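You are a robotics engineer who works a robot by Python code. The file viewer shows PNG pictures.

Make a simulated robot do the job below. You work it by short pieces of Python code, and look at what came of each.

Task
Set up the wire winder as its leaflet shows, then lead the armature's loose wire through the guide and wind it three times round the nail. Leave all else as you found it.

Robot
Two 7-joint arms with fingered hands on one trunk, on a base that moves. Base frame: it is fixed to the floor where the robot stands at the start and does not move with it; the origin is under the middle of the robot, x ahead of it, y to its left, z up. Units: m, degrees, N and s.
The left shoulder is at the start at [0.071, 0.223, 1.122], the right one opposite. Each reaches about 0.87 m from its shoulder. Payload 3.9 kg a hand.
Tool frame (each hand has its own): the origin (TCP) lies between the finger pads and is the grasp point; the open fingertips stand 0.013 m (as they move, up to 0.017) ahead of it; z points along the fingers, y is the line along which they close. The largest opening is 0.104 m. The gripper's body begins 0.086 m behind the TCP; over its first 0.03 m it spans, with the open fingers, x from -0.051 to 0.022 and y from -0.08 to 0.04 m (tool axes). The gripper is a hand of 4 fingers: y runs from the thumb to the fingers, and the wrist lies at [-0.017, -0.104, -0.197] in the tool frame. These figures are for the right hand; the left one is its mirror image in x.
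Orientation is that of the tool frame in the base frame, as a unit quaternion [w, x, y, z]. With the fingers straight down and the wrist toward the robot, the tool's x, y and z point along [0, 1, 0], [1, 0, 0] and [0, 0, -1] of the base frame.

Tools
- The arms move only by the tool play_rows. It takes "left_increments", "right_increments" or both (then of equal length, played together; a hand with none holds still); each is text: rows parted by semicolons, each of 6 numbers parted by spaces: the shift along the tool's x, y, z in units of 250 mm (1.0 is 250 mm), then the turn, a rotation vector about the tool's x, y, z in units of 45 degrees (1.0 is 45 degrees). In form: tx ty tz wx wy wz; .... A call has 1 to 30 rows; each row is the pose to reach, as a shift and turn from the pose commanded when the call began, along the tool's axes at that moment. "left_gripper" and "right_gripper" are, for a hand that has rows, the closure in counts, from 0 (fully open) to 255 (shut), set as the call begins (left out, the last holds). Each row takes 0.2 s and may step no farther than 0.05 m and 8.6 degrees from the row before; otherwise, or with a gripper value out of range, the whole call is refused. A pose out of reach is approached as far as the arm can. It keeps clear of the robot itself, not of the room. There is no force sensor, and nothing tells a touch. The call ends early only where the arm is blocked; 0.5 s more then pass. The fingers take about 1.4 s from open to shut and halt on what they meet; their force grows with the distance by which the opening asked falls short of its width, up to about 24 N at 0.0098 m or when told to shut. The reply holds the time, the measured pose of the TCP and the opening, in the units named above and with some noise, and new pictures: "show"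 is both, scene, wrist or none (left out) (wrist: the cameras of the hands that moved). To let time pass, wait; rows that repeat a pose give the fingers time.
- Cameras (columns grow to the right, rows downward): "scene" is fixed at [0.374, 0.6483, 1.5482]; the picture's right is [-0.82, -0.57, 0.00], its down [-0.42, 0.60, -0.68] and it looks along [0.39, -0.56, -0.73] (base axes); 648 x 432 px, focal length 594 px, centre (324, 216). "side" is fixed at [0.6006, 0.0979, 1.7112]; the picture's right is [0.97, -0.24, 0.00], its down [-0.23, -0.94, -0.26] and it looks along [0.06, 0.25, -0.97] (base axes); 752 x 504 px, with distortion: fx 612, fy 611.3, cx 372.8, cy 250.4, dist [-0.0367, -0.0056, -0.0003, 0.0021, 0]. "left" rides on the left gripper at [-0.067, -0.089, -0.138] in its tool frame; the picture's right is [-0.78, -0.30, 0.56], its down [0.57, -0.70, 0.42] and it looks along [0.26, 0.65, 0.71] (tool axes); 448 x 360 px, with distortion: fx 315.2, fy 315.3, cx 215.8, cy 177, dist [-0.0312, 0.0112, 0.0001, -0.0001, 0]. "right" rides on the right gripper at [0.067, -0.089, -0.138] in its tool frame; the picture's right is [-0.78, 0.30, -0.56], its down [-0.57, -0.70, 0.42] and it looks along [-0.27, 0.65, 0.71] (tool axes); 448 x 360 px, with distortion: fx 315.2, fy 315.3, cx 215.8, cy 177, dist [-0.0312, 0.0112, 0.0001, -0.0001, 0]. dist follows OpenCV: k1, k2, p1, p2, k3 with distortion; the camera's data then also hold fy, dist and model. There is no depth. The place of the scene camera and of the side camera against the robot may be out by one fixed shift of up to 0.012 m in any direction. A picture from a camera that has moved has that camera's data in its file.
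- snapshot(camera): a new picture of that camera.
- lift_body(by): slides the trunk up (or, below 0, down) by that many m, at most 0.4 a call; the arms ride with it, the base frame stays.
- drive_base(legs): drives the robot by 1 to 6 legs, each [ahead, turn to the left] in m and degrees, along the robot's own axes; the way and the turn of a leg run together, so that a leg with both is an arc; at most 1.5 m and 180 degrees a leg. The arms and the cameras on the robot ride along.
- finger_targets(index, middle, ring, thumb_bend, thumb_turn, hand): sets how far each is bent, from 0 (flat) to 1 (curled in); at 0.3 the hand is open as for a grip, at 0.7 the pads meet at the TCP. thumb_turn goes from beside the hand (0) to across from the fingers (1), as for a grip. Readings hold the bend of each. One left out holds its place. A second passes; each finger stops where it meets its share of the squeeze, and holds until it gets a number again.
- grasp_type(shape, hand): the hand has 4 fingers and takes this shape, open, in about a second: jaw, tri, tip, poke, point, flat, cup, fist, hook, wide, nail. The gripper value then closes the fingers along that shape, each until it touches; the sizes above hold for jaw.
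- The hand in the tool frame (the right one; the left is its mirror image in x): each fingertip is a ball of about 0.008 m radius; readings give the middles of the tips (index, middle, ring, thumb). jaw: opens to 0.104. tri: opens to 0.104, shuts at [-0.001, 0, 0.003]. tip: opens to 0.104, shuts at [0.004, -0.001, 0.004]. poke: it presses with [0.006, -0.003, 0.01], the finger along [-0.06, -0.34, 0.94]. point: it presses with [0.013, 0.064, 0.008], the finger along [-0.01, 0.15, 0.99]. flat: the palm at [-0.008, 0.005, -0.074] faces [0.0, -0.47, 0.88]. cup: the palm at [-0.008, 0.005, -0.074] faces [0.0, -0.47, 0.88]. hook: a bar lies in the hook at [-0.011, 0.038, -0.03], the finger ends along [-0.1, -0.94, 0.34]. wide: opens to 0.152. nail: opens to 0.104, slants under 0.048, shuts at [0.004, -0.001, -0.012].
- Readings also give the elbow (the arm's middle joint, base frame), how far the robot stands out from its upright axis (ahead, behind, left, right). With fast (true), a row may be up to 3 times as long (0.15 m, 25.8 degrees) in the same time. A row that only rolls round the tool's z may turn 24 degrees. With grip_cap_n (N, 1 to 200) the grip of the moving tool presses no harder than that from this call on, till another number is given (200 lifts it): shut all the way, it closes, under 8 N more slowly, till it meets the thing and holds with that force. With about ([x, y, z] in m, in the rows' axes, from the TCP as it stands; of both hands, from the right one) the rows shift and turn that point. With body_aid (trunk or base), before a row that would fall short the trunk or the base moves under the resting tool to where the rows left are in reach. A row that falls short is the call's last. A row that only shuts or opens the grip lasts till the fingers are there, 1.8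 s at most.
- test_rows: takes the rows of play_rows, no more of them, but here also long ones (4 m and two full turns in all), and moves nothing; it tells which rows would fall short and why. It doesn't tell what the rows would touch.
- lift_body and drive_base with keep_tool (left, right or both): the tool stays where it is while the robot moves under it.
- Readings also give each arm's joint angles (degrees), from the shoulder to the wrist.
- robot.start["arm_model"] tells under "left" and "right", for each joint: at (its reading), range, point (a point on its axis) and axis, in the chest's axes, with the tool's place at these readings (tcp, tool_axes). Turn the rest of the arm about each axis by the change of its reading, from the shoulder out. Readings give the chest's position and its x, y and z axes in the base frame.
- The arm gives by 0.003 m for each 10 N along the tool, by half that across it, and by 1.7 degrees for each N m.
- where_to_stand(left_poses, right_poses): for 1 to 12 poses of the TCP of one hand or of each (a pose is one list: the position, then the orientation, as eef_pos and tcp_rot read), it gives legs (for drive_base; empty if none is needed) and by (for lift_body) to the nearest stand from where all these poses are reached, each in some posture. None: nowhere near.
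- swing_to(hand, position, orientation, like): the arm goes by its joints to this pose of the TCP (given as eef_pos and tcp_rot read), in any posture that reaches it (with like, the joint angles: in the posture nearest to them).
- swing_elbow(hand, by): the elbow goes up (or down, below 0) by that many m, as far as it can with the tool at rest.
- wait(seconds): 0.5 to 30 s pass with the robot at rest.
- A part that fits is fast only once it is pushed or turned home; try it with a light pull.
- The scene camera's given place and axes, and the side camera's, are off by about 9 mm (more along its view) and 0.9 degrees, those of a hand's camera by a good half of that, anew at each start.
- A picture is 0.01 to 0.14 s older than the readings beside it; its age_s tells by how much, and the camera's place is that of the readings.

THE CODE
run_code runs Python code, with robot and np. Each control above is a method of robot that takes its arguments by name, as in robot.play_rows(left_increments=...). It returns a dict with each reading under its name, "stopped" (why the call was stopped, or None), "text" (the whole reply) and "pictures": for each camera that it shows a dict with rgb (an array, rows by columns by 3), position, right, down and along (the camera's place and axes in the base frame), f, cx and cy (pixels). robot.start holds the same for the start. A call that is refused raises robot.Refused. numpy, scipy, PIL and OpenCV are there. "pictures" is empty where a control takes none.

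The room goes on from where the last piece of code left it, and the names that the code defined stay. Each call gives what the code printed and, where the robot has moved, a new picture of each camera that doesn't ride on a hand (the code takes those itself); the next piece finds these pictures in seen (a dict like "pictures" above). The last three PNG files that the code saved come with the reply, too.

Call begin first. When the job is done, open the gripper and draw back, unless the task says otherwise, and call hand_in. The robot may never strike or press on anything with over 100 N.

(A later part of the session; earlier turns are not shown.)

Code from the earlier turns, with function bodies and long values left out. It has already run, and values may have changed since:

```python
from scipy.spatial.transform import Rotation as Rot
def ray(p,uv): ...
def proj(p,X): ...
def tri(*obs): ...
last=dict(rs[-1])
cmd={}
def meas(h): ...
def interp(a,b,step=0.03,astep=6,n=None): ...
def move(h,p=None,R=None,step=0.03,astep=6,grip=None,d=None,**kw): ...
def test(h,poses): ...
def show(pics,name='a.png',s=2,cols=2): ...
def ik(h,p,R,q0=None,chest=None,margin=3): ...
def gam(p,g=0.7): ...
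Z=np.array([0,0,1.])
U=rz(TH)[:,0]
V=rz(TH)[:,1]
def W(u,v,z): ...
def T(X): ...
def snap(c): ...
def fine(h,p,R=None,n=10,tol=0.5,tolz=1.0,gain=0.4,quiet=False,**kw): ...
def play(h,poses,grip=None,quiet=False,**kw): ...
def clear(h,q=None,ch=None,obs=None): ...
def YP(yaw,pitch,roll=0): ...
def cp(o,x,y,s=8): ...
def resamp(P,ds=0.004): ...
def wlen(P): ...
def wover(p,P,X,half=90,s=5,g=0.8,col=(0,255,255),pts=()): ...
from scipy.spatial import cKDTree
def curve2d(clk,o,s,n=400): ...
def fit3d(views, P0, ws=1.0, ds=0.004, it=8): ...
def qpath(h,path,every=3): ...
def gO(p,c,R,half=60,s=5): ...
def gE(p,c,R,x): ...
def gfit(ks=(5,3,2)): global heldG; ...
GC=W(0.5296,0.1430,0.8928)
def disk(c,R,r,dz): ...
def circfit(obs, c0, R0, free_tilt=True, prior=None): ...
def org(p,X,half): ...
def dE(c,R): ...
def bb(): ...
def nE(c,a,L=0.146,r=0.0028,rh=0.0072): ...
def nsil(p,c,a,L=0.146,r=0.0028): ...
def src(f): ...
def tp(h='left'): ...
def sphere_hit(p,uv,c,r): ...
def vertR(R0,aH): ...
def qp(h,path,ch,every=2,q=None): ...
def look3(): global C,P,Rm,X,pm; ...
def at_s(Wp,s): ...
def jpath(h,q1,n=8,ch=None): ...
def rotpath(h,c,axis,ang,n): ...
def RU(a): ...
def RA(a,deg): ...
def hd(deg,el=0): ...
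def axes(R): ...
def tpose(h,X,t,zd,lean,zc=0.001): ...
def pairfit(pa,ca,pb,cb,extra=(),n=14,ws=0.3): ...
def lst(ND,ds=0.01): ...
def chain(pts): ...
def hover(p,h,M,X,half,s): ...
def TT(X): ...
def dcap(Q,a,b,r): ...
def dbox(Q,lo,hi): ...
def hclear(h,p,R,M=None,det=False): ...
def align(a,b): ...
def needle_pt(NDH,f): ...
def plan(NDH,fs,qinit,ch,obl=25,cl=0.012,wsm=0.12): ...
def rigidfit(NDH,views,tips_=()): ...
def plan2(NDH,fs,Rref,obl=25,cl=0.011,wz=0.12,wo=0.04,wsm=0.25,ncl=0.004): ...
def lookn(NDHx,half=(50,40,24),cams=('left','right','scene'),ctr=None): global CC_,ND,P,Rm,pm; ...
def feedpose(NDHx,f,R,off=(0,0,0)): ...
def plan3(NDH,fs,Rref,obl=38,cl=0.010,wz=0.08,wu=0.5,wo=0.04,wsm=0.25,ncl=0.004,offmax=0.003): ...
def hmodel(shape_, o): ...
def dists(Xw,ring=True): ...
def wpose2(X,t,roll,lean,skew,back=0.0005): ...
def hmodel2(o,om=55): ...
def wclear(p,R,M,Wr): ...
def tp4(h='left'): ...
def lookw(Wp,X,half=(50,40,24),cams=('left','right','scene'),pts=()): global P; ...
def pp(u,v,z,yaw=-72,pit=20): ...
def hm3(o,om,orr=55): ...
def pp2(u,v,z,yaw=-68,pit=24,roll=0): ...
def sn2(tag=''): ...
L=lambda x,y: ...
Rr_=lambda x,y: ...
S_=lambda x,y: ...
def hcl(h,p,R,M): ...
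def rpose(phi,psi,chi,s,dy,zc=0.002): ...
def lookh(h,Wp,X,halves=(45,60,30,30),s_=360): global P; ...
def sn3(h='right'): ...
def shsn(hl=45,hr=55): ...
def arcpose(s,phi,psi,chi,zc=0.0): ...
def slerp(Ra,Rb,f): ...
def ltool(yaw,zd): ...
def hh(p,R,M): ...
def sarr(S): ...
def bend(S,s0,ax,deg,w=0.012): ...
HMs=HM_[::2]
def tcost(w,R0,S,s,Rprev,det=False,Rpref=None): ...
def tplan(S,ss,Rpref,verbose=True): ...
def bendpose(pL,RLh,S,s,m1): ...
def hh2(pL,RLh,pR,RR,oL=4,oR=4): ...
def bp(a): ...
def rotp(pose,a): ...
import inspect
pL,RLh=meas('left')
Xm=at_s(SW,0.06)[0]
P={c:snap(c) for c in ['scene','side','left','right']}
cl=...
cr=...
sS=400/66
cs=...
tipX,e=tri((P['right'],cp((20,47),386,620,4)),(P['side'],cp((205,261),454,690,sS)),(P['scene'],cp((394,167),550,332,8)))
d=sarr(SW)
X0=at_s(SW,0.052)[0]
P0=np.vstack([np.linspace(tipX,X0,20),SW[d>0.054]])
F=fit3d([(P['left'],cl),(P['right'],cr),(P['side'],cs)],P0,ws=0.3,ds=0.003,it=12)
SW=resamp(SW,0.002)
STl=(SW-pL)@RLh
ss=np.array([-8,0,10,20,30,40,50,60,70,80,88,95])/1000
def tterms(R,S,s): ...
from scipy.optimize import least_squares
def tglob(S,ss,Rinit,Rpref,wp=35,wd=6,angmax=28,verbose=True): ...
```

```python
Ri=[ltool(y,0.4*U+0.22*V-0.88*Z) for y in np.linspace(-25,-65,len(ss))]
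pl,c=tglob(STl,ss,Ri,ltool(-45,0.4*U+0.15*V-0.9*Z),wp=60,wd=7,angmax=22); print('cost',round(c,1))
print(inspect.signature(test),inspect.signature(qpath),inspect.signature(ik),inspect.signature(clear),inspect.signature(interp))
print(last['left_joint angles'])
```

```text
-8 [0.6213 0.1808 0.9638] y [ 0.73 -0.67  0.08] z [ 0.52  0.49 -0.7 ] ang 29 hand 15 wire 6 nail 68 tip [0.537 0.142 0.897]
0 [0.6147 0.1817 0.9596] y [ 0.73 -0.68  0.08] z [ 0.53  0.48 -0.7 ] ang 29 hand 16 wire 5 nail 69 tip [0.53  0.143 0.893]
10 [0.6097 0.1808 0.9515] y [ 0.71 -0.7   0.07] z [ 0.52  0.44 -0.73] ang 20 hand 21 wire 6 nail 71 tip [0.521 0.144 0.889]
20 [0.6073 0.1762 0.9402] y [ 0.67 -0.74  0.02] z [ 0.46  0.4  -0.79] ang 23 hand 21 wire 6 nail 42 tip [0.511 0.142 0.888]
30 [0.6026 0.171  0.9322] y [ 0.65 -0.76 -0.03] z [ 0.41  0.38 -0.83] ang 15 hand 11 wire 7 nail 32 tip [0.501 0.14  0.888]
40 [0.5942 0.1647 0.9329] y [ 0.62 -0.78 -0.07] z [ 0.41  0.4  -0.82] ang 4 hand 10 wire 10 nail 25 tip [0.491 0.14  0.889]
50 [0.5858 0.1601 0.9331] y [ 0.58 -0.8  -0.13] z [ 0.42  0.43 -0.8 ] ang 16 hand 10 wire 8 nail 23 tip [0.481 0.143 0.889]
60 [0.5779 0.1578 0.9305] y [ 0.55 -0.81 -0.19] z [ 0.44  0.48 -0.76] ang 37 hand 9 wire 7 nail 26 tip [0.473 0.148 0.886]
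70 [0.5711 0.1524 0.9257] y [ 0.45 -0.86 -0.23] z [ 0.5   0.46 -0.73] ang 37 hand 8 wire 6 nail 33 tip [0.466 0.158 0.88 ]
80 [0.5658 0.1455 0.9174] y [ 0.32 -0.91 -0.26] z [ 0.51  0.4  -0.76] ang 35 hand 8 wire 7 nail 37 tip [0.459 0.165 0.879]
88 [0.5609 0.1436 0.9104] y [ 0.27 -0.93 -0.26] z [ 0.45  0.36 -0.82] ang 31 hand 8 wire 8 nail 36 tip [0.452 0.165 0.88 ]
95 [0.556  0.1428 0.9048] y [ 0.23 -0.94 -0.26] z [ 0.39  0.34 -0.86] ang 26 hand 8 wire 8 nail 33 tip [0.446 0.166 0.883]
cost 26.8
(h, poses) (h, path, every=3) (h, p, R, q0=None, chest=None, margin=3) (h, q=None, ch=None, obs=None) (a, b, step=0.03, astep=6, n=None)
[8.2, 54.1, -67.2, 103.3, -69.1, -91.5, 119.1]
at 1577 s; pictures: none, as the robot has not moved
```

```python
Ri=[ltool(y,0.42*U+0.2*V-0.88*Z) for y in np.linspace(-25,-60,len(ss))]
pl,c=tglob(STl,ss,Ri,ltool(-35,0.45*U+0.05*V-0.88*Z),wp=35,wd=7,angmax=25); print('cost',round(c,1))
R0=pl[0][2]
pA=W(0.55,0.16,1.07)
path=interp(cmd['left'],(pA,R0),0.015,4)
print(min(hh2(p,R,*meas('right'),4,22) for p,R in path[::3]), min((cKDTree(meas('right')[0]+(hmodel('tri',22)[:,:3]*[-1,1,1])@meas('right')[1].T).query(p+STl@R.T)[0]).min() for p,R in path))
print([round(T(p+R@STl[0])[2],3) for p,R in path[::3]])
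print(test('left',path[::2][:14]+[(p,R) for s,p,R,*_ in pl]))
```

```text
-8 [0.6165 0.2017 0.9551] y [ 0.74 -0.6   0.3 ] z [ 0.56  0.29 -0.78] ang 32 hand 33 wire 6 nail 69 tip [0.536 0.143 0.897]
0 [0.6099 0.2016 0.9504] y [ 0.73 -0.61  0.31] z [ 0.56  0.28 -0.78] ang 32 hand 34 wire 5 nail 70 tip [0.53  0.143 0.893]
10 [0.6048 0.1996 0.942 ] y [ 0.73 -0.62  0.3 ] z [ 0.54  0.25 -0.8 ] ang 24 hand 25 wire 6 nail 71 tip [0.521 0.142 0.889]
20 [0.6019 0.1931 0.9335] y [ 0.71 -0.65  0.25] z [ 0.49  0.21 -0.84] ang 27 hand 15 wire 7 nail 40 tip [0.511 0.14  0.887]
30 [0.596  0.1853 0.9313] y [ 0.7  -0.69  0.21] z [ 0.47  0.22 -0.85] ang 20 hand 11 wire 8 nail 31 tip [0.502 0.136 0.887]
40 [0.5885 0.1786 0.9316] y [ 0.67 -0.72  0.17] z [ 0.47  0.24 -0.85] ang 7 hand 10 wire 10 nail 23 tip [0.492 0.136 0.887]
50 [0.5809 0.1741 0.9314] y [ 0.64 -0.76  0.11] z [ 0.46  0.26 -0.85] ang 18 hand 10 wire 8 nail 19 tip [0.482 0.138 0.886]
60 [0.5742 0.1702 0.928 ] y [ 0.61 -0.79  0.05] z [ 0.46  0.3  -0.83] ang 39 hand 9 wire 7 nail 21 tip [0.473 0.142 0.881]
70 [0.5687 0.1638 0.9234] y [ 0.51 -0.86  0.02] z [ 0.51  0.29 -0.81] ang 40 hand 8 wire 5 nail 26 tip [0.466 0.149 0.874]
80 [0.5636 0.1559 0.9173] y [ 0.41 -0.91  0.02] z [ 0.53  0.22 -0.82] ang 41 hand 8 wire 6 nail 27 tip [0.459 0.153 0.87 ]
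88 [0.5592 0.1516 0.9113] y [ 0.37 -0.93  0.01] z [ 0.48  0.19 -0.86] ang 37 hand 9 wire 7 nail 26 tip [0.452 0.153 0.871]
95 [0.5544 0.1495 0.9064] y [ 0.36 -0.93  0.  ] z [ 0.44  0.17 -0.88] ang 32 hand 9 wire 7 nail 24 tip [0.445 0.151 0.871]
cost 27.2
73 0.06678341876181246
[np.float64(1.015), np.float64(1.009), np.float64(1.005), np.float64(1.005), np.float64(1.008)]
every row is in reach
left fingertips at the last pose, as now bent (base frame): [[0.527, 0.222, 0.899], [0.537, 0.236, 0.909], [0.522, 0.231, 0.977], [0.529, 0.23, 0.904]]
{'stopped': None, 'text': 'every row is in reach\nleft fingertips at the last pose, as now bent (base frame): [[0.527, 0.222, 0.899], [0.537, 0.236, 0.909], [0.522, 0.231, 0.977], [0.529, 0.23, 0.904]]', 'every row is in reach': '', 'left fingertips at the last pose, as now bent (base frame)': [[0.527, 0.222, 0.899], [0.537, 0.236, 0.909], [0.522, 0.231, 0.977], [0.529, 0.23, 0.904]], 'pictures': {}}
at 1577 s; pictures: scene, side
```

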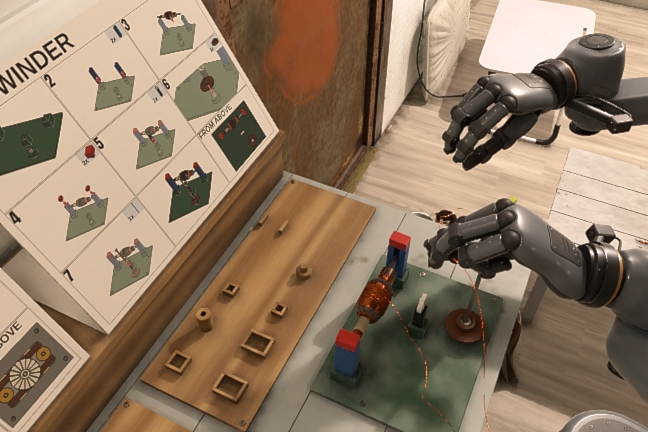

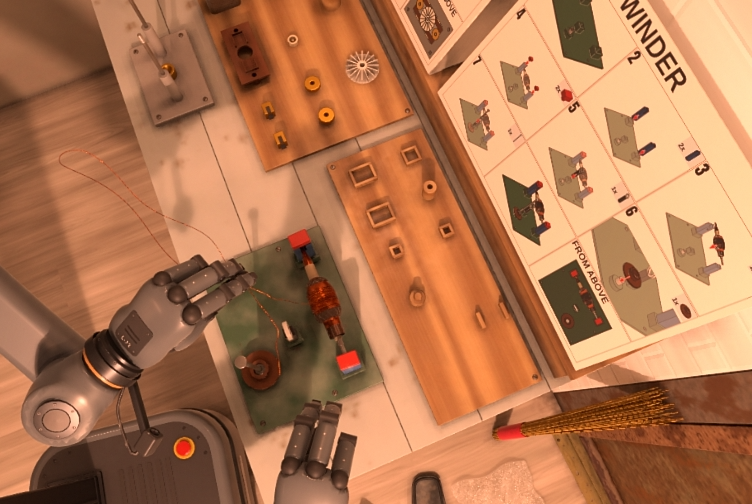

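```python
play('left',path); print(last['left_joint angles'],tp())
pL,RLh=meas('left'); SW=pL+STl@RLh.T
P={c:snap(c) for c in ['scene','side','left','right']}
show([gam(P['right'],0.7),gam(P['left'],0.7)],'b.png',2,2)
show([wover(P[c],SW,at_s(SW,0.06)[0],half=hh,s=300/hh,g=0.6) for c,hh in zip(['left','right','scene','side'],(150,100,50,75))],'a.png',1,2)
```

```text
left uvz [0.5499 0.1607 1.0696] err mm [-0.1  0.7 -0.4] deg [-0.1 -0.1 -0.3] w 0.0
[24.3, 78.3, -69.6, 125.7, -26.3, -53.8, 70.4] [[-6.9, 5.8, 5.5], [11.3, -2.0, 3.4], [0.0, -1.9, 2.6]]
origin (160, 31) s 2.0; origin (8, 60) s 3.0; origin (402, 170) s 6.0; origin (194, 263) s 4.0;
at 1581 s; pictures: scene, side, b.png, a.png
```

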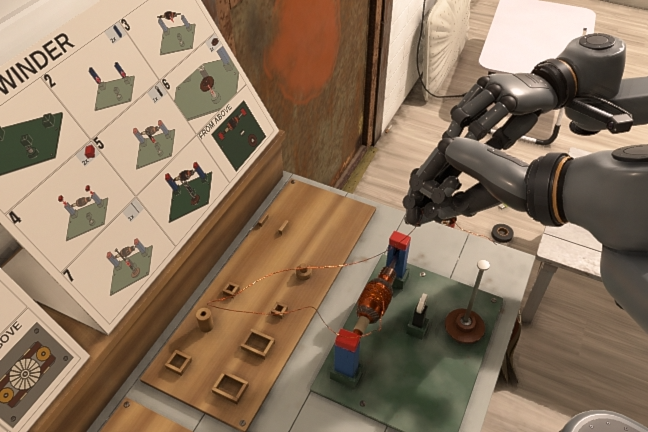

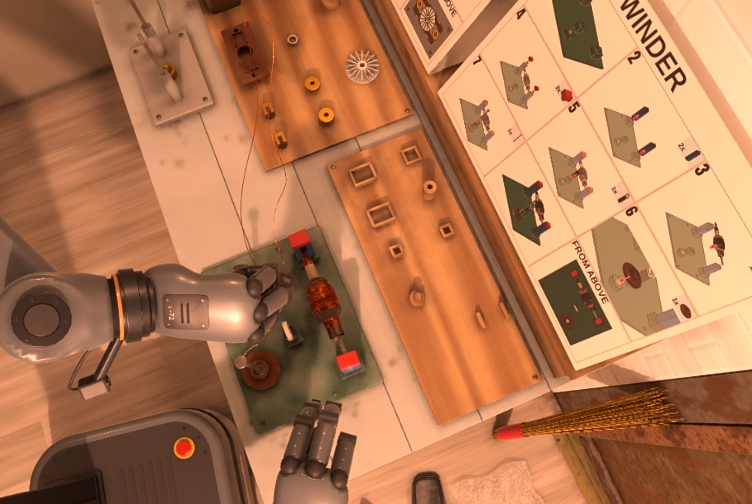

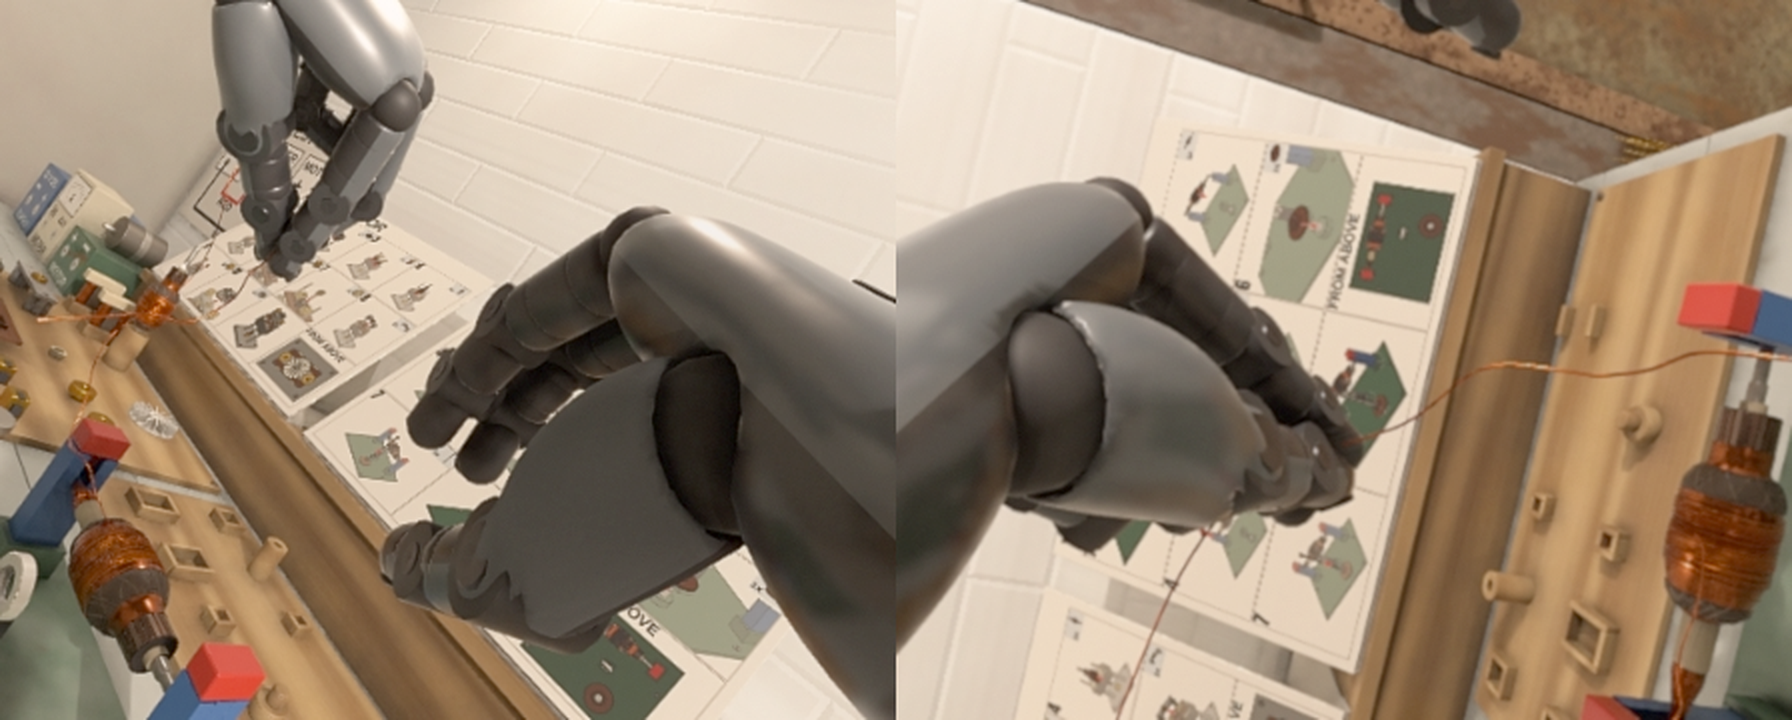

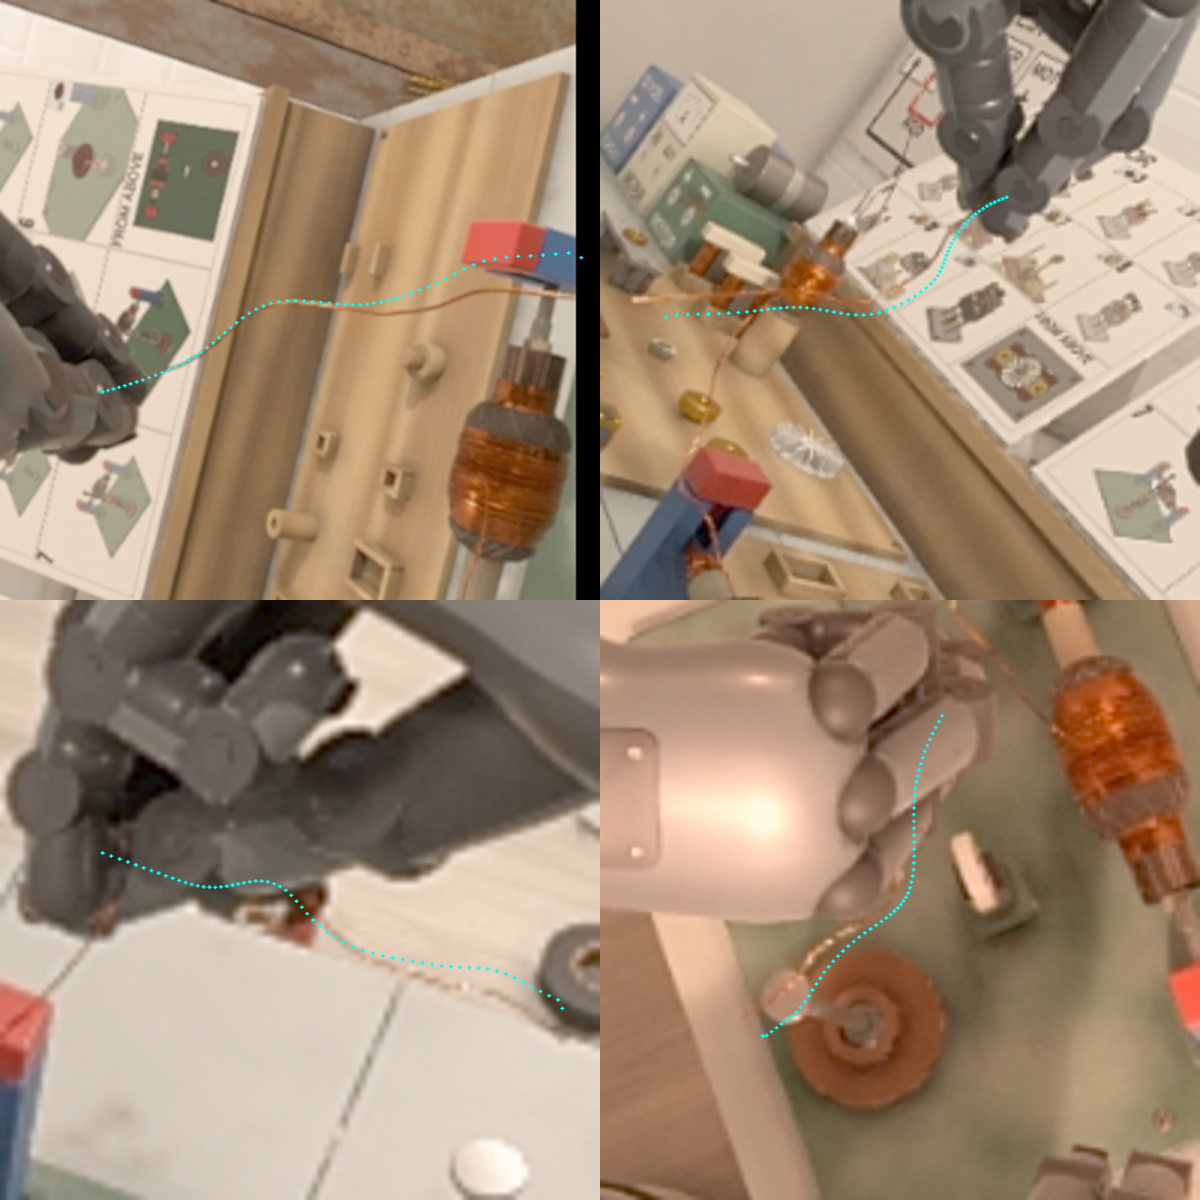

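```python
show([wover(P['scene'],None,(310,290),half=120,s=4,g=0.6),wover(P['side'],None,(265,150),half=150,s=3.2,g=0.6)],'a.png',1,2)
Xc=W(0.58,0.25,0.92)
show([wover(P['scene'],None,Xc,half=40,s=8,g=0.6),wover(P['side'],None,Xc,half=40,s=8,g=0.6),wover(P['right'],None,Xc,half=40,s=8,g=0.6)],'b.png',1,3)
```

```text
origin (190, 170) s 4; origin (115, 0) s 3.2; origin (315, 301) s 8; origin (251, 200) s 8; origin (5, 173) s 8;
at 1581 s; pictures: a.png, b.png
```

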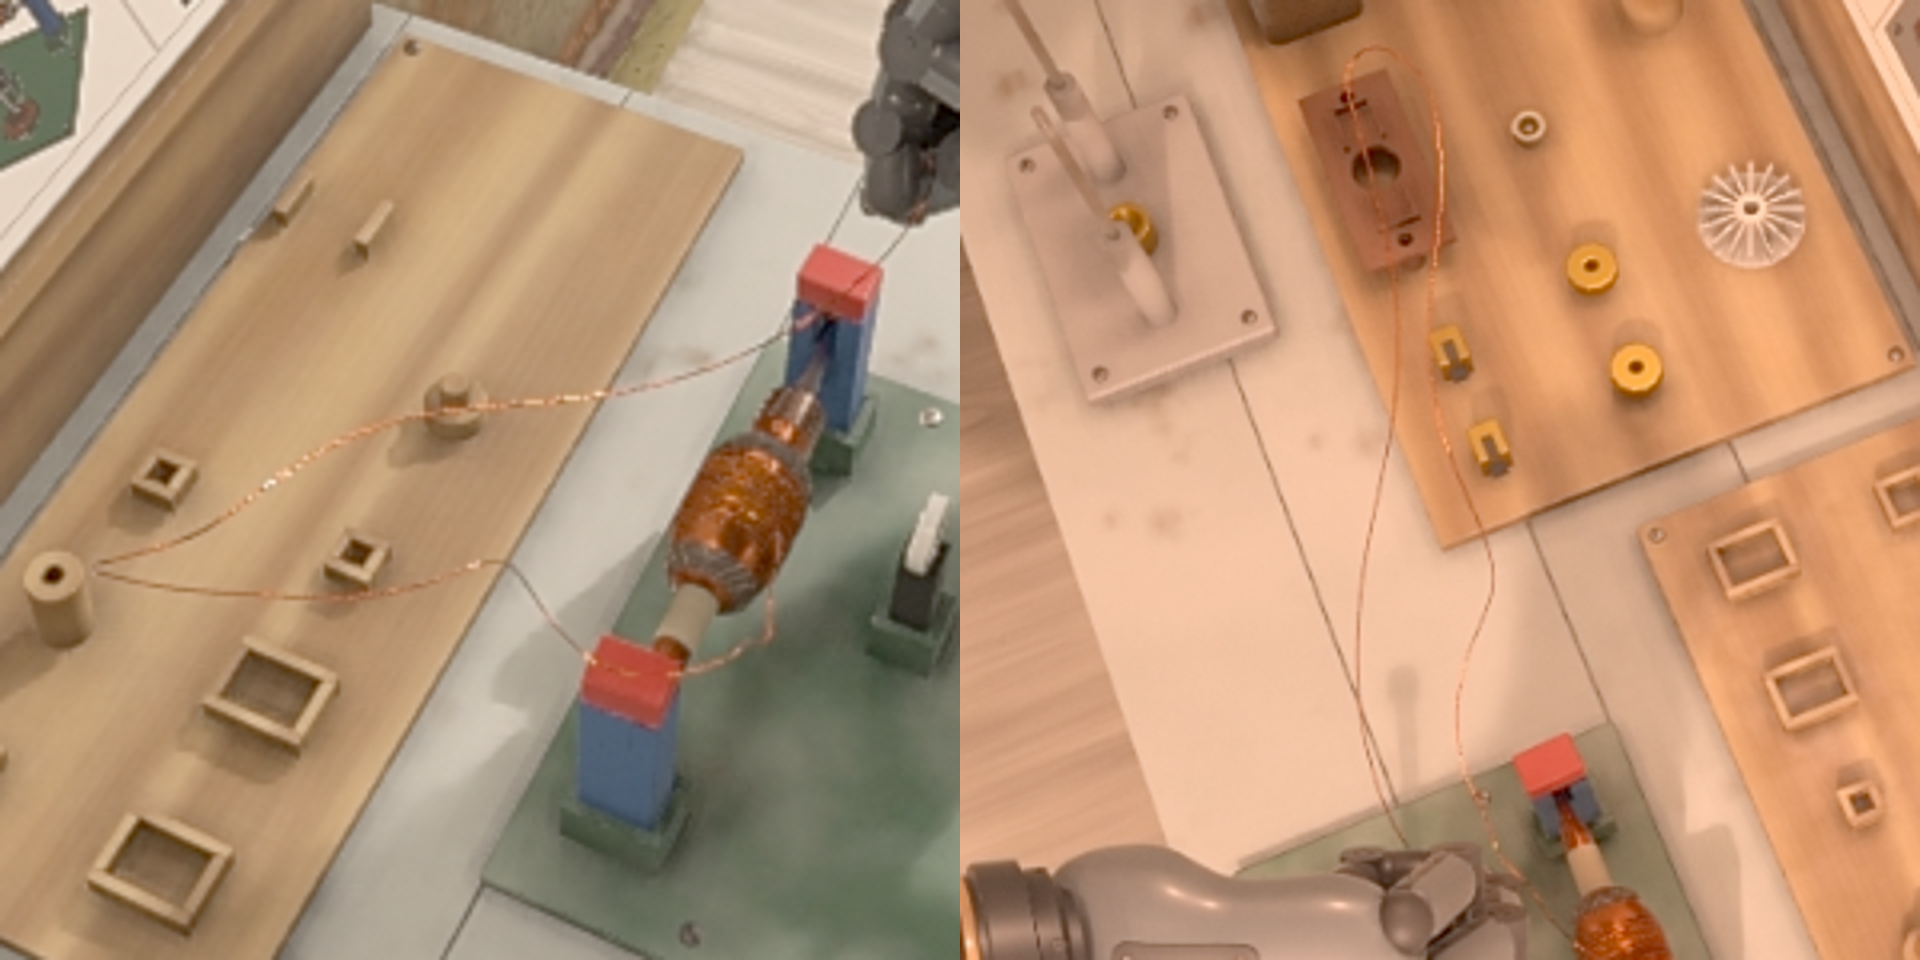

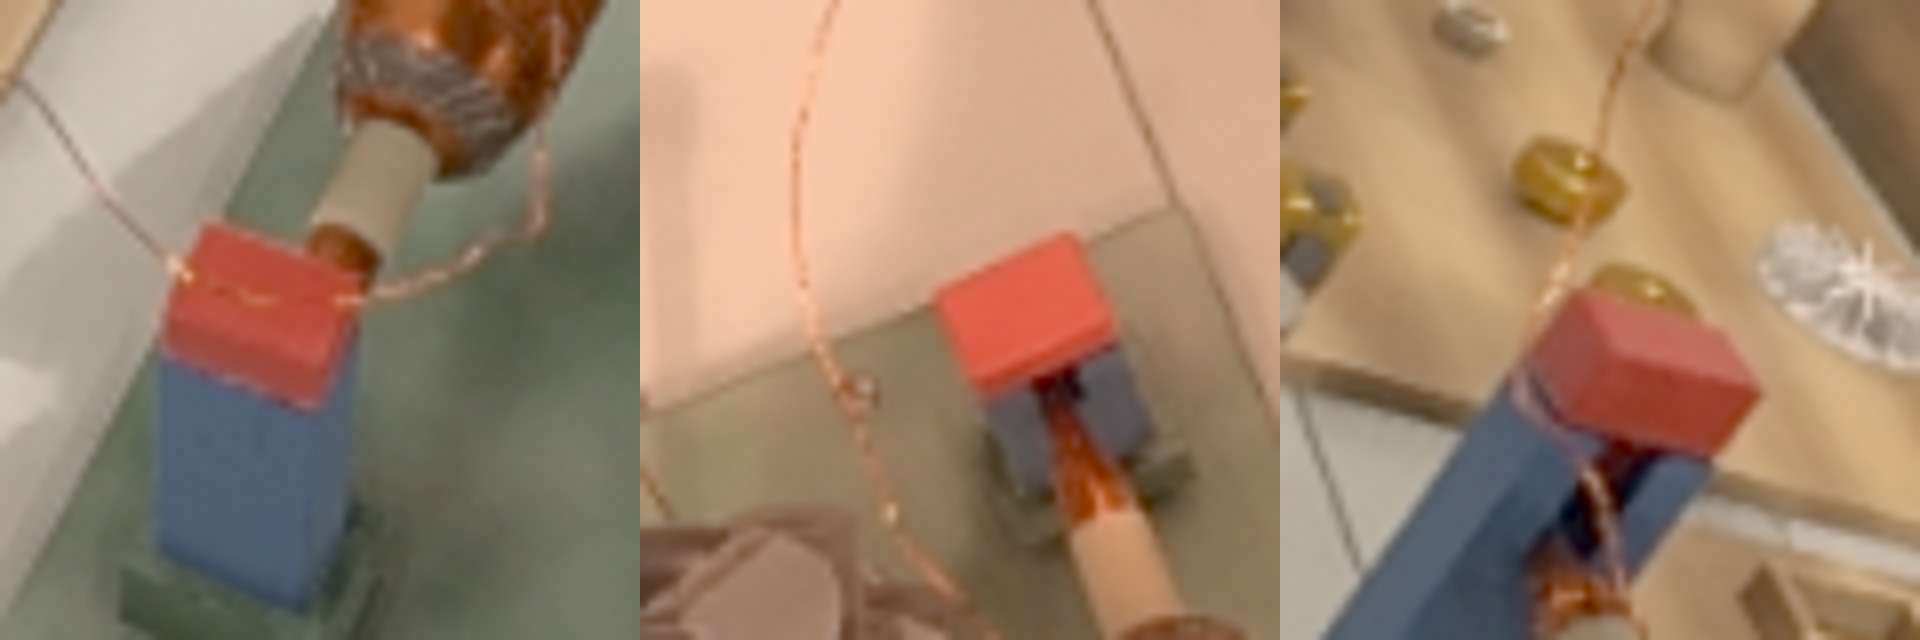

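```python
sa=[(783,520),(775,580),(770,630),(740,650),(700,670),(660,673),(610,668),(580,645),(550,610),(520,575),(495,563),(470,567),(420,583),(370,594),(300,598),(220,595),(150,585),(97,570)]
sb=[(97,570),(150,552),(200,527),(260,490),(320,452),(380,423),(440,410),(520,404),(600,395),(670,378),(730,353),(800,322),(860,275),(915,220)]
da=[(1560,930),(1520,880),(1495,845),(1480,800),(1462,760),(1457,710),(1468,660),(1490,600),(1492,560),(1475,510),(1450,455),(1435,390),(1430,320),(1437,250),(1443,180),(1438,120),(1420,75),(1395,52),(1370,48)]
db=[(1370,48),(1350,65),(1348,100),(1365,160),(1385,225),(1396,280),(1398,350),(1392,430),(1378,510),(1362,590),(1357,660),(1362,720),(1380,780),(1405,840)]
def epi(pa,Ca,pb,Cb):
    # monotone (DTW) match of two traced curves, returns 3-D points
    ra=[ray(pa,u) for u in Ca]; rb=[ray(pb,u) for u in Cb]; oa,ob=ra[0][0],rb[0][0]; A=np.array([r[1] for r in ra]); B=np.array([r[1] for r in rb])
    N=np.cross(A[:,None],B[None]); Dm=abs(N@(ob-oa))/np.linalg.norm(N,axis=2)
    n,m=Dm.shape; C=np.full((n,m),np.inf); C[0]=Dm[0]**2+1e-7*np.arange(m); bk=np.zeros((n,m),int)
    for i in range(1,n):
        for j in range(m):
            js=np.arange(max(0,j-12),j+1); c=C[i-1,js]+2e-8*(j-js-m/n)**2; k=c.argmin(); C[i,j]=c[k]+Dm[i,j]**2; bk[i,j]=js[k]
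    j=C[-1].argmin(); out=[]
    for i in range(n-1,-1,-1): out.append(tri((pa,Ca[i]),(pb,Cb[j]))[0]); j=bk[i,j]
    return np.array(out[::-1])
LA=epi(P['side'],curve2d([(x-960,y) for x,y in da],(115,0),3.2,60),P['scene'],curve2d(sa,(190,170),4,240))
LB=epi(P['side'],curve2d([(x-960,y) for x,y in db],(115,0),3.2,60),P['scene'],curve2d(sb,(190,170),4,240))
print(np.round([T(x) for x in LA[::4]],3),sarr(LA)[-1]); print(np.round([T(x) for x in LB[::4]],3),sarr(LB)[-1], T(pL))
print(np.round((LB[::-4][:6]-pL)@RLh*1000))
```

```text
[[0.569 0.18  0.922]
 [0.562 0.206 0.925]
 [0.558 0.231 0.932]
 [0.559 0.251 0.954]
 [0.567 0.272 0.97 ]
 [0.584 0.287 0.986]
 [0.598 0.295 1.02 ]
 [0.601 0.308 1.049]
 [0.6   0.323 1.07 ]
 [0.604 0.34  1.085]
 [0.611 0.357 1.098]
 [0.621 0.371 1.11 ]
 [0.631 0.385 1.124]
 [0.637 0.397 1.141]
 [0.635 0.408 1.16 ]] 0.3930572783140436
[[0.624 0.409 1.175]
 [0.612 0.394 1.178]
 [0.61  0.378 1.172]
 [0.609 0.364 1.164]
 [0.607 0.35  1.155]
 [0.602 0.337 1.145]
 [0.595 0.324 1.136]
 [0.587 0.311 1.127]
 [0.578 0.297 1.119]
 [0.568 0.283 1.115]
 [0.558 0.267 1.113]
 [0.55  0.252 1.109]
 [0.544 0.234 1.108]
 [0.541 0.217 1.105]
 [0.54  0.201 1.097]] 0.26536710651909423 [0.5499 0.1607 1.0696]
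[[ 28. -19. -10.]
 [ 45. -24. -16.]
 [ 62. -32. -15.]
 [ 77. -39. -10.]
 [ 94. -44.  -3.]
 [110. -46.   4.]]
at 1581 s; pictures: none, as the robot has not moved
```

```python
pO,RO=W(0.56,-0.005,0.965),YP(55,48)
print(hclear('right',pO,RO,hmodel('tri',22),True),[hh2(p,R,pO,RO,4,22) for s,p,R,*_ in pl])
p1=pl[0][1]+0.035*Z+0.004*U
move('left',p1+0.06*Z,R0,step=0.015); move('left',p1,R0,step=0.012)
move('right',pO,RO,step=0.02)
pL,RLh=meas('left'); SW=pL+STl@RLh.T
P={c:snap(c) for c in ['scene','side','left','right']}
show([wover(P[c],SW,at_s(SW,0.03)[0],half=hh,s=400/hh,g=0.6) for c,hh in zip(['left','right','scene','side'],(100,100,50,50))],'a.png',1,2)
```

```text
{'arm': 102, 'post': 69, 'nail': 116, 'plate': 114, 'guide': 138} [118, 116, 115, 110, 101, 91, 84, 78, 75, 76, 74, 74]
left uvz [0.6198 0.2019 1.0494] err mm [-0.6  0.3 -0.7] deg [-0.1 -0.2 -0.2] w 0.0
left uvz [0.62   0.201  0.9906] err mm [-0.5 -0.7  0.5] deg [-0.1 -0.2 -0.2] w 0.0
right uvz [ 0.5612 -0.0019  0.9663] err mm [1.2 3.1 1.3] deg [-0.1 -0.  -0.2] w 0.0215
origin (267, 71) s 4.0; origin (-1, 62) s 4.0; origin (347, 224) s 8.0; origin (256, 258) s 8.0;
at 1585 s; pictures: scene, side, a.png
```

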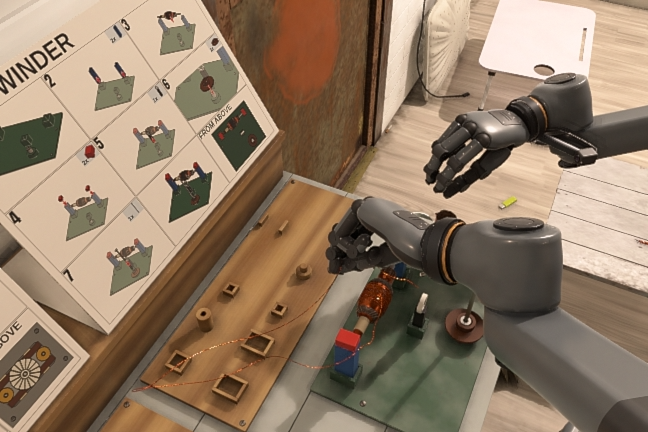

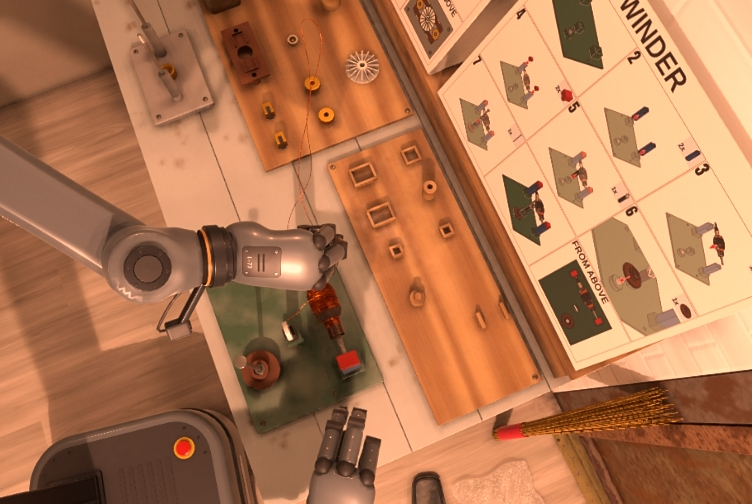

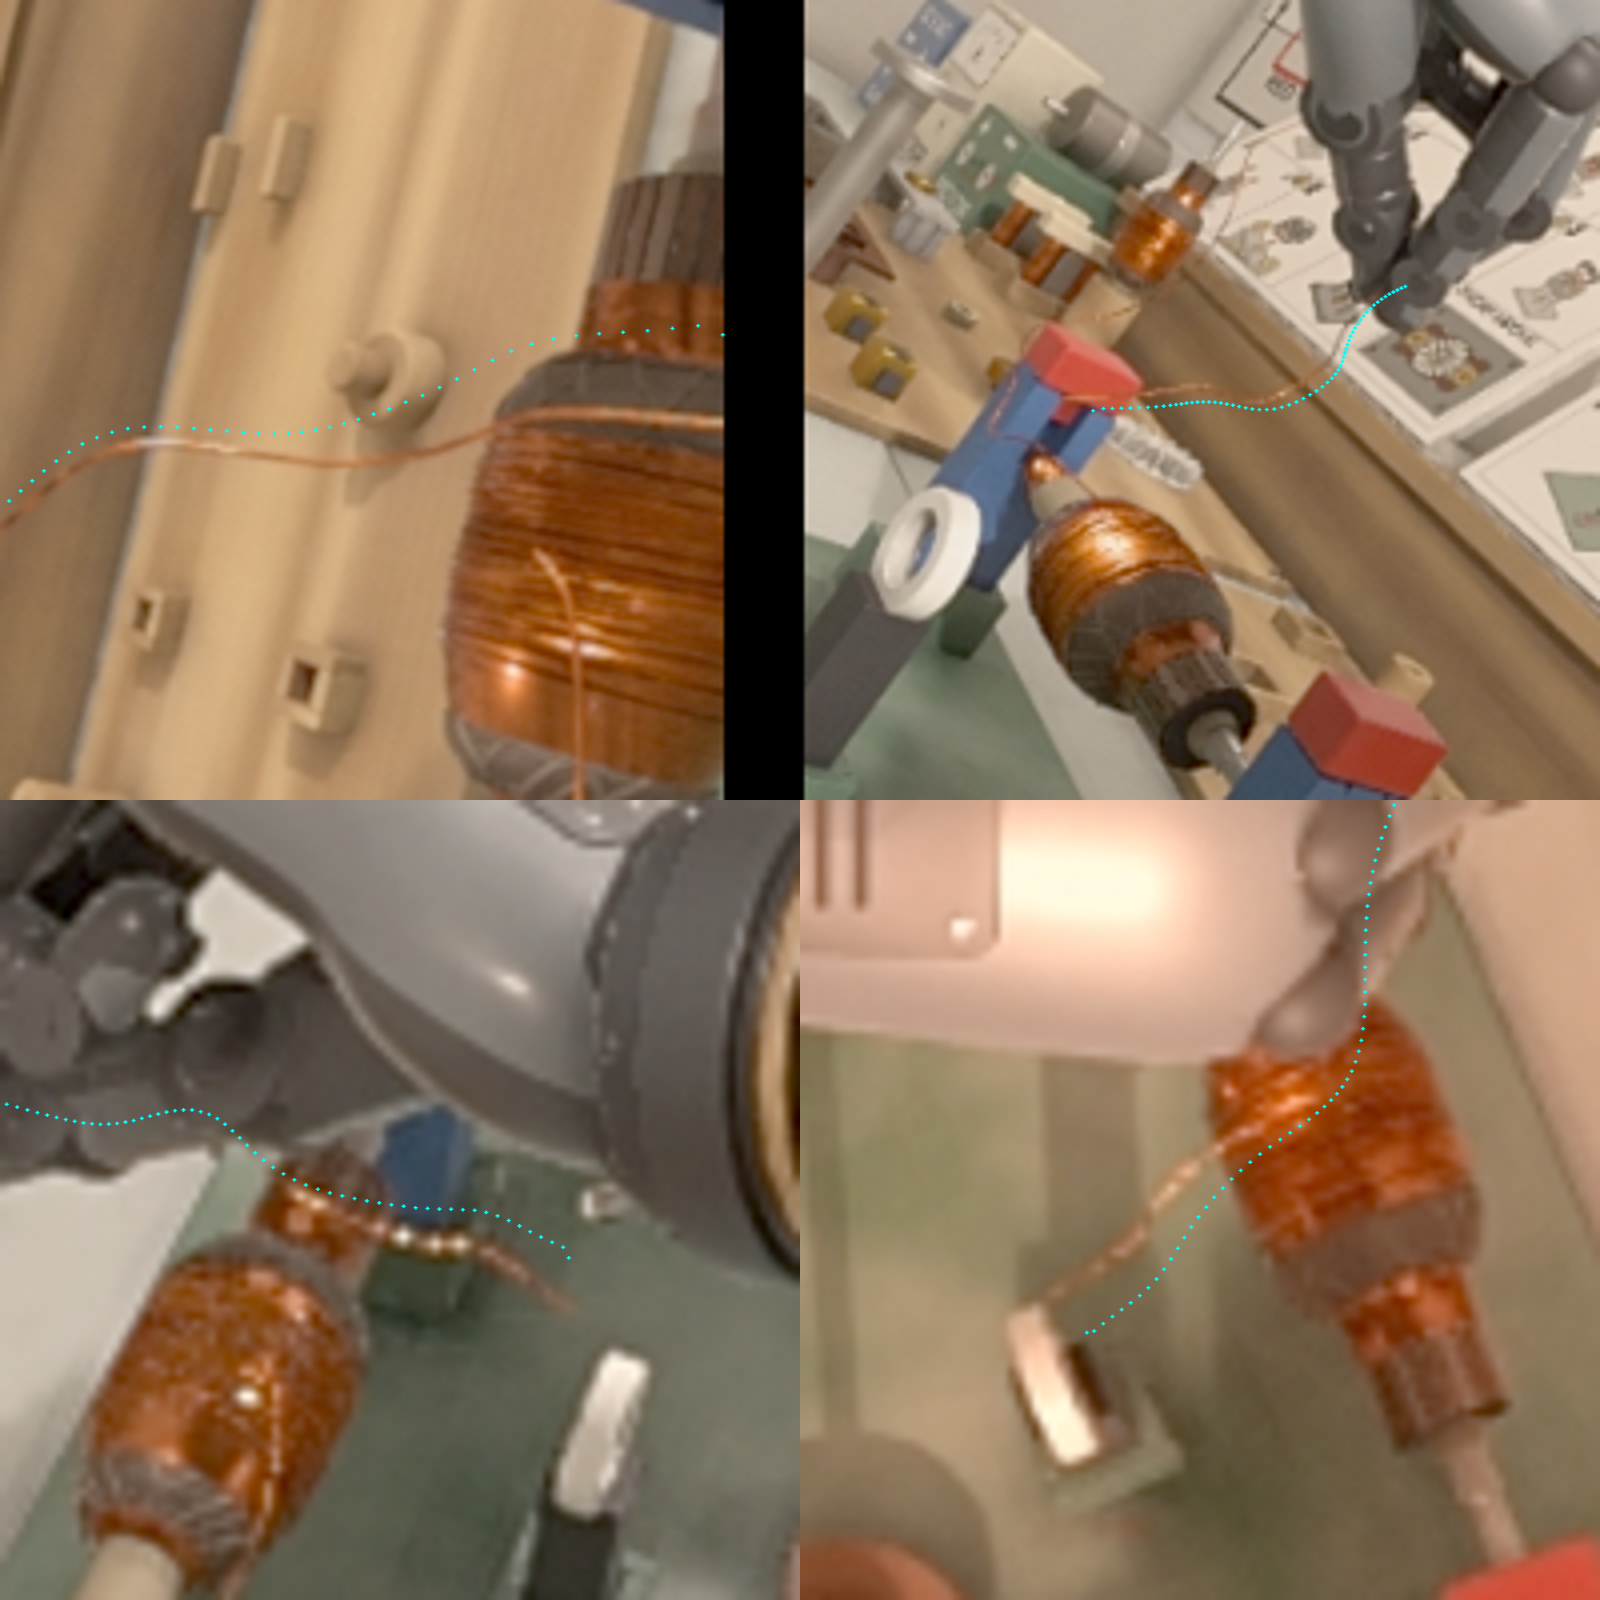

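```python
cl=curve2d([(722,418),(660,413),(600,412),(540,415),(500,428),(450,447),(400,458),(340,463),(280,459),(220,449),(160,442),(110,450),(60,482),(10,520)],(267,71),4)
cr=curve2d([(x-800,y) for x,y in [(1063,400),(1100,398),(1150,392),(1200,388),(1240,393),(1275,394),(1310,380),(1335,355),(1348,325),(1370,303)]],(-1,62),4)
cc=curve2d([(x,y-800) for x,y in [(572,1310),(540,1285),(500,1257),(460,1244),(410,1238),(360,1220),(310,1195),(280,1172)]],(347,224),8)
cs=curve2d([(x-800,y-800) for x,y in [(1037,1305),(1080,1277),(1130,1247),(1160,1205),(1190,1168),(1230,1140),(1280,1112),(1320,1090)]],(256,258),8)
tipX,e=tri((P['right'],cr[0]),(P['side'],cs[0]),(P['scene'],cc[0])); print(T(tipX),e,T(SW[0]))
def warp(SW,tipX):
    d=sarr(SW); return SW+((1-d/d[-1])**1.3)[:,None]*(tipX-SW[0])
F=fit3d([(P['left'],cl),(P['right'],cr),(P['side'],cs),(P['scene'],cc)],warp(SW,tipX),ws=0.3,ds=0.003,it=8)
SW=resamp(F,0.002); STl=(SW-pL)@RLh; print(T(SW[0]),sarr(SW)[-1]); print(np.round(STl[::5]*1000,1))
Ri=[ltool(y,0.42*U+0.2*V-0.88*Z) for y in np.linspace(-25,-60,len(ss))]
pl,c=tglob(STl,ss,Ri,ltool(-35,0.45*U+0.05*V-0.88*Z),wp=35,wd=7,angmax=25); print('cost',round(c,1))
Xc=W(0.58,0.25,0.92)
show([wover(P['scene'],None,Xc,half=50,s=6,g=0.6),wover(P['side'],None,Xc,half=50,s=6,g=0.6),wover(P['right'],None,Xc,half=40,s=7.5,g=0.6)],'b.png',1,3)
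```

```text
[0.5374 0.1494 0.9299] [1.8, 1.4, 0.5] [0.5415 0.1423 0.9323]
rms px 0.21
[0.5379 0.1506 0.9289] 0.12255210943624432
[[-103.   -50.1  -13.8]
 [ -97.3  -41.9  -13.3]
 [ -89.9  -35.6  -11.1]
 [ -81.6  -31.3   -7.5]
 [ -74.5  -25.1   -4.1]
 [ -68.6  -17.6   -1. ]
 [ -62.   -10.1   -0.8]
 [ -53.1   -5.7   -1.4]
 [ -43.3   -4.9    0.5]
 [ -33.4   -5.1    1.9]
 [ -23.3   -4.9    2.1]
 [ -13.9   -1.6    1.5]
 [  -6.1    4.5    0.4]]
-8 [0.625  0.1906 0.9522] y [ 0.75 -0.61  0.25] z [ 0.51  0.29 -0.81] ang 29 hand 27 wire 6 nail 67 tip [0.537 0.142 0.897]
0 [0.6183 0.1903 0.9494] y [ 0.74 -0.63  0.26] z [ 0.52  0.28 -0.81] ang 30 hand 28 wire 6 nail 67 tip [0.53  0.143 0.893]
10 [0.612  0.188  0.9438] y [ 0.71 -0.66  0.25] z [ 0.52  0.26 -0.81] ang 26 hand 28 wire 6 nail 69 tip [0.521 0.144 0.888]
20 [0.6055 0.183  0.9389] y [ 0.69 -0.69  0.23] z [ 0.52  0.24 -0.82] ang 24 hand 21 wire 8 nail 43 tip [0.512 0.143 0.885]
30 [0.5986 0.176  0.936 ] y [ 0.66 -0.72  0.21] z [ 0.52  0.23 -0.82] ang 19 hand 16 wire 9 nail 34 tip [0.502 0.141 0.883]
40 [0.5907 0.1714 0.9338] y [ 0.63 -0.75  0.19] z [ 0.52  0.23 -0.83] ang 11 hand 12 wire 9 nail 28 tip [0.492 0.142 0.881]
50 [0.5826 0.169  0.9322] y [ 0.6  -0.78  0.16] z [ 0.52  0.23 -0.82] ang 21 hand 11 wire 7 nail 26 tip [0.483 0.146 0.879]
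60 [0.5756 0.1672 0.9285] y [ 0.56 -0.82  0.12] z [ 0.52  0.24 -0.82] ang 37 hand 9 wire 6 nail 28 tip [0.474 0.151 0.876]
70 [0.5694 0.1614 0.924 ] y [ 0.46 -0.88  0.11] z [ 0.57  0.2  -0.8 ] ang 36 hand 9 wire 6 nail 32 tip [0.468 0.158 0.868]
80 [0.5637 0.1544 0.9181] y [ 0.37 -0.92  0.11] z [ 0.55  0.13 -0.82] ang 32 hand 9 wire 7 nail 33 tip [0.461 0.161 0.867]
88 [0.5592 0.1498 0.9125] y [ 0.32 -0.94  0.09] z [ 0.5   0.09 -0.86] ang 33 hand 9 wire 7 nail 32 tip [0.453 0.162 0.869]
95 [0.5545 0.1468 0.9078] y [ 0.3  -0.95  0.08] z [ 0.44  0.06 -0.89] ang 31 hand 11 wire 8 nail 27 tip [0.446 0.162 0.871]
cost 16.3
origin (305, 291) s 6; origin (241, 190) s 6; origin (24, 105) s 7.5;
at 1585 s; pictures: b.png
```

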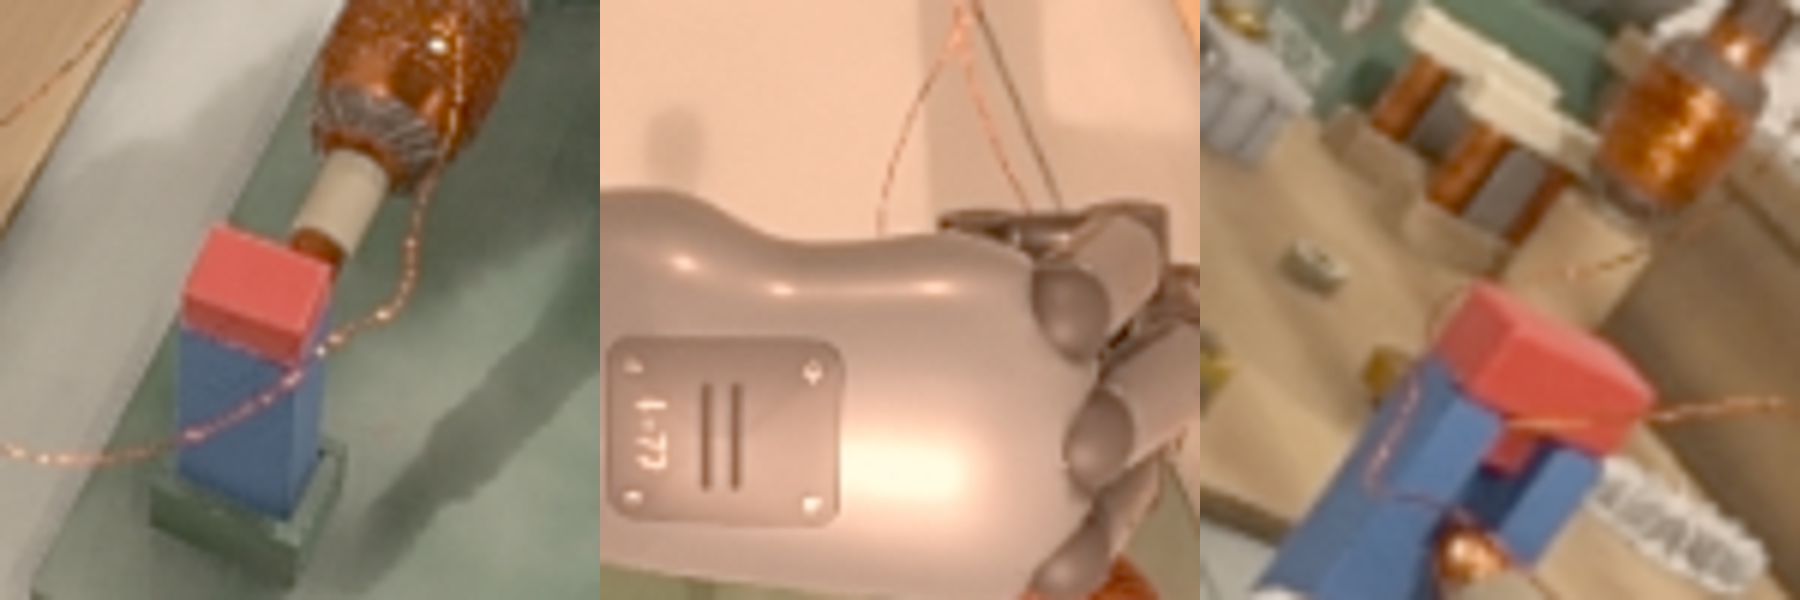

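```python
def lookt(halves=(45,40,25,25),X=None,model=True):
    global P,SW,pL,RLh
    pL,RLh=meas('left'); SW=pL+STl@RLh.T
    P={c:snap(c) for c in ['scene','side','left','right']}
    X=GC if X is None else X
    show([wover(P[c],SW[::2] if model else None,X,half=hh,s=300/hh,g=0.6,pts=[GC]) for c,hh in zip(['right','scene','side'],halves[1:])],'a.png',1,3)
move('left',pl[0][1]+0.004*U+0.003*Z,pl[0][2],step=0.008); fine('left',pl[0][1]+0.004*U+0.003*Z,pl[0][2])
lookt()
```

```text
left uvz [0.6286 0.1897 0.9546] err mm [-0.4 -0.9 -0.6] deg [ 0.1 -0.2  0.2] w 0.0
left uvz [0.6291 0.1903 0.955 ] off [ 0.1 -0.3 -0.2] [-0.03  0.17  0.06] w 0.0 it 6
origin (-11, 158) s 7.5; origin (398, 277) s 12.0; origin (262, 306) s 12.0;
at 1590 s; pictures: scene, side, a.png
```

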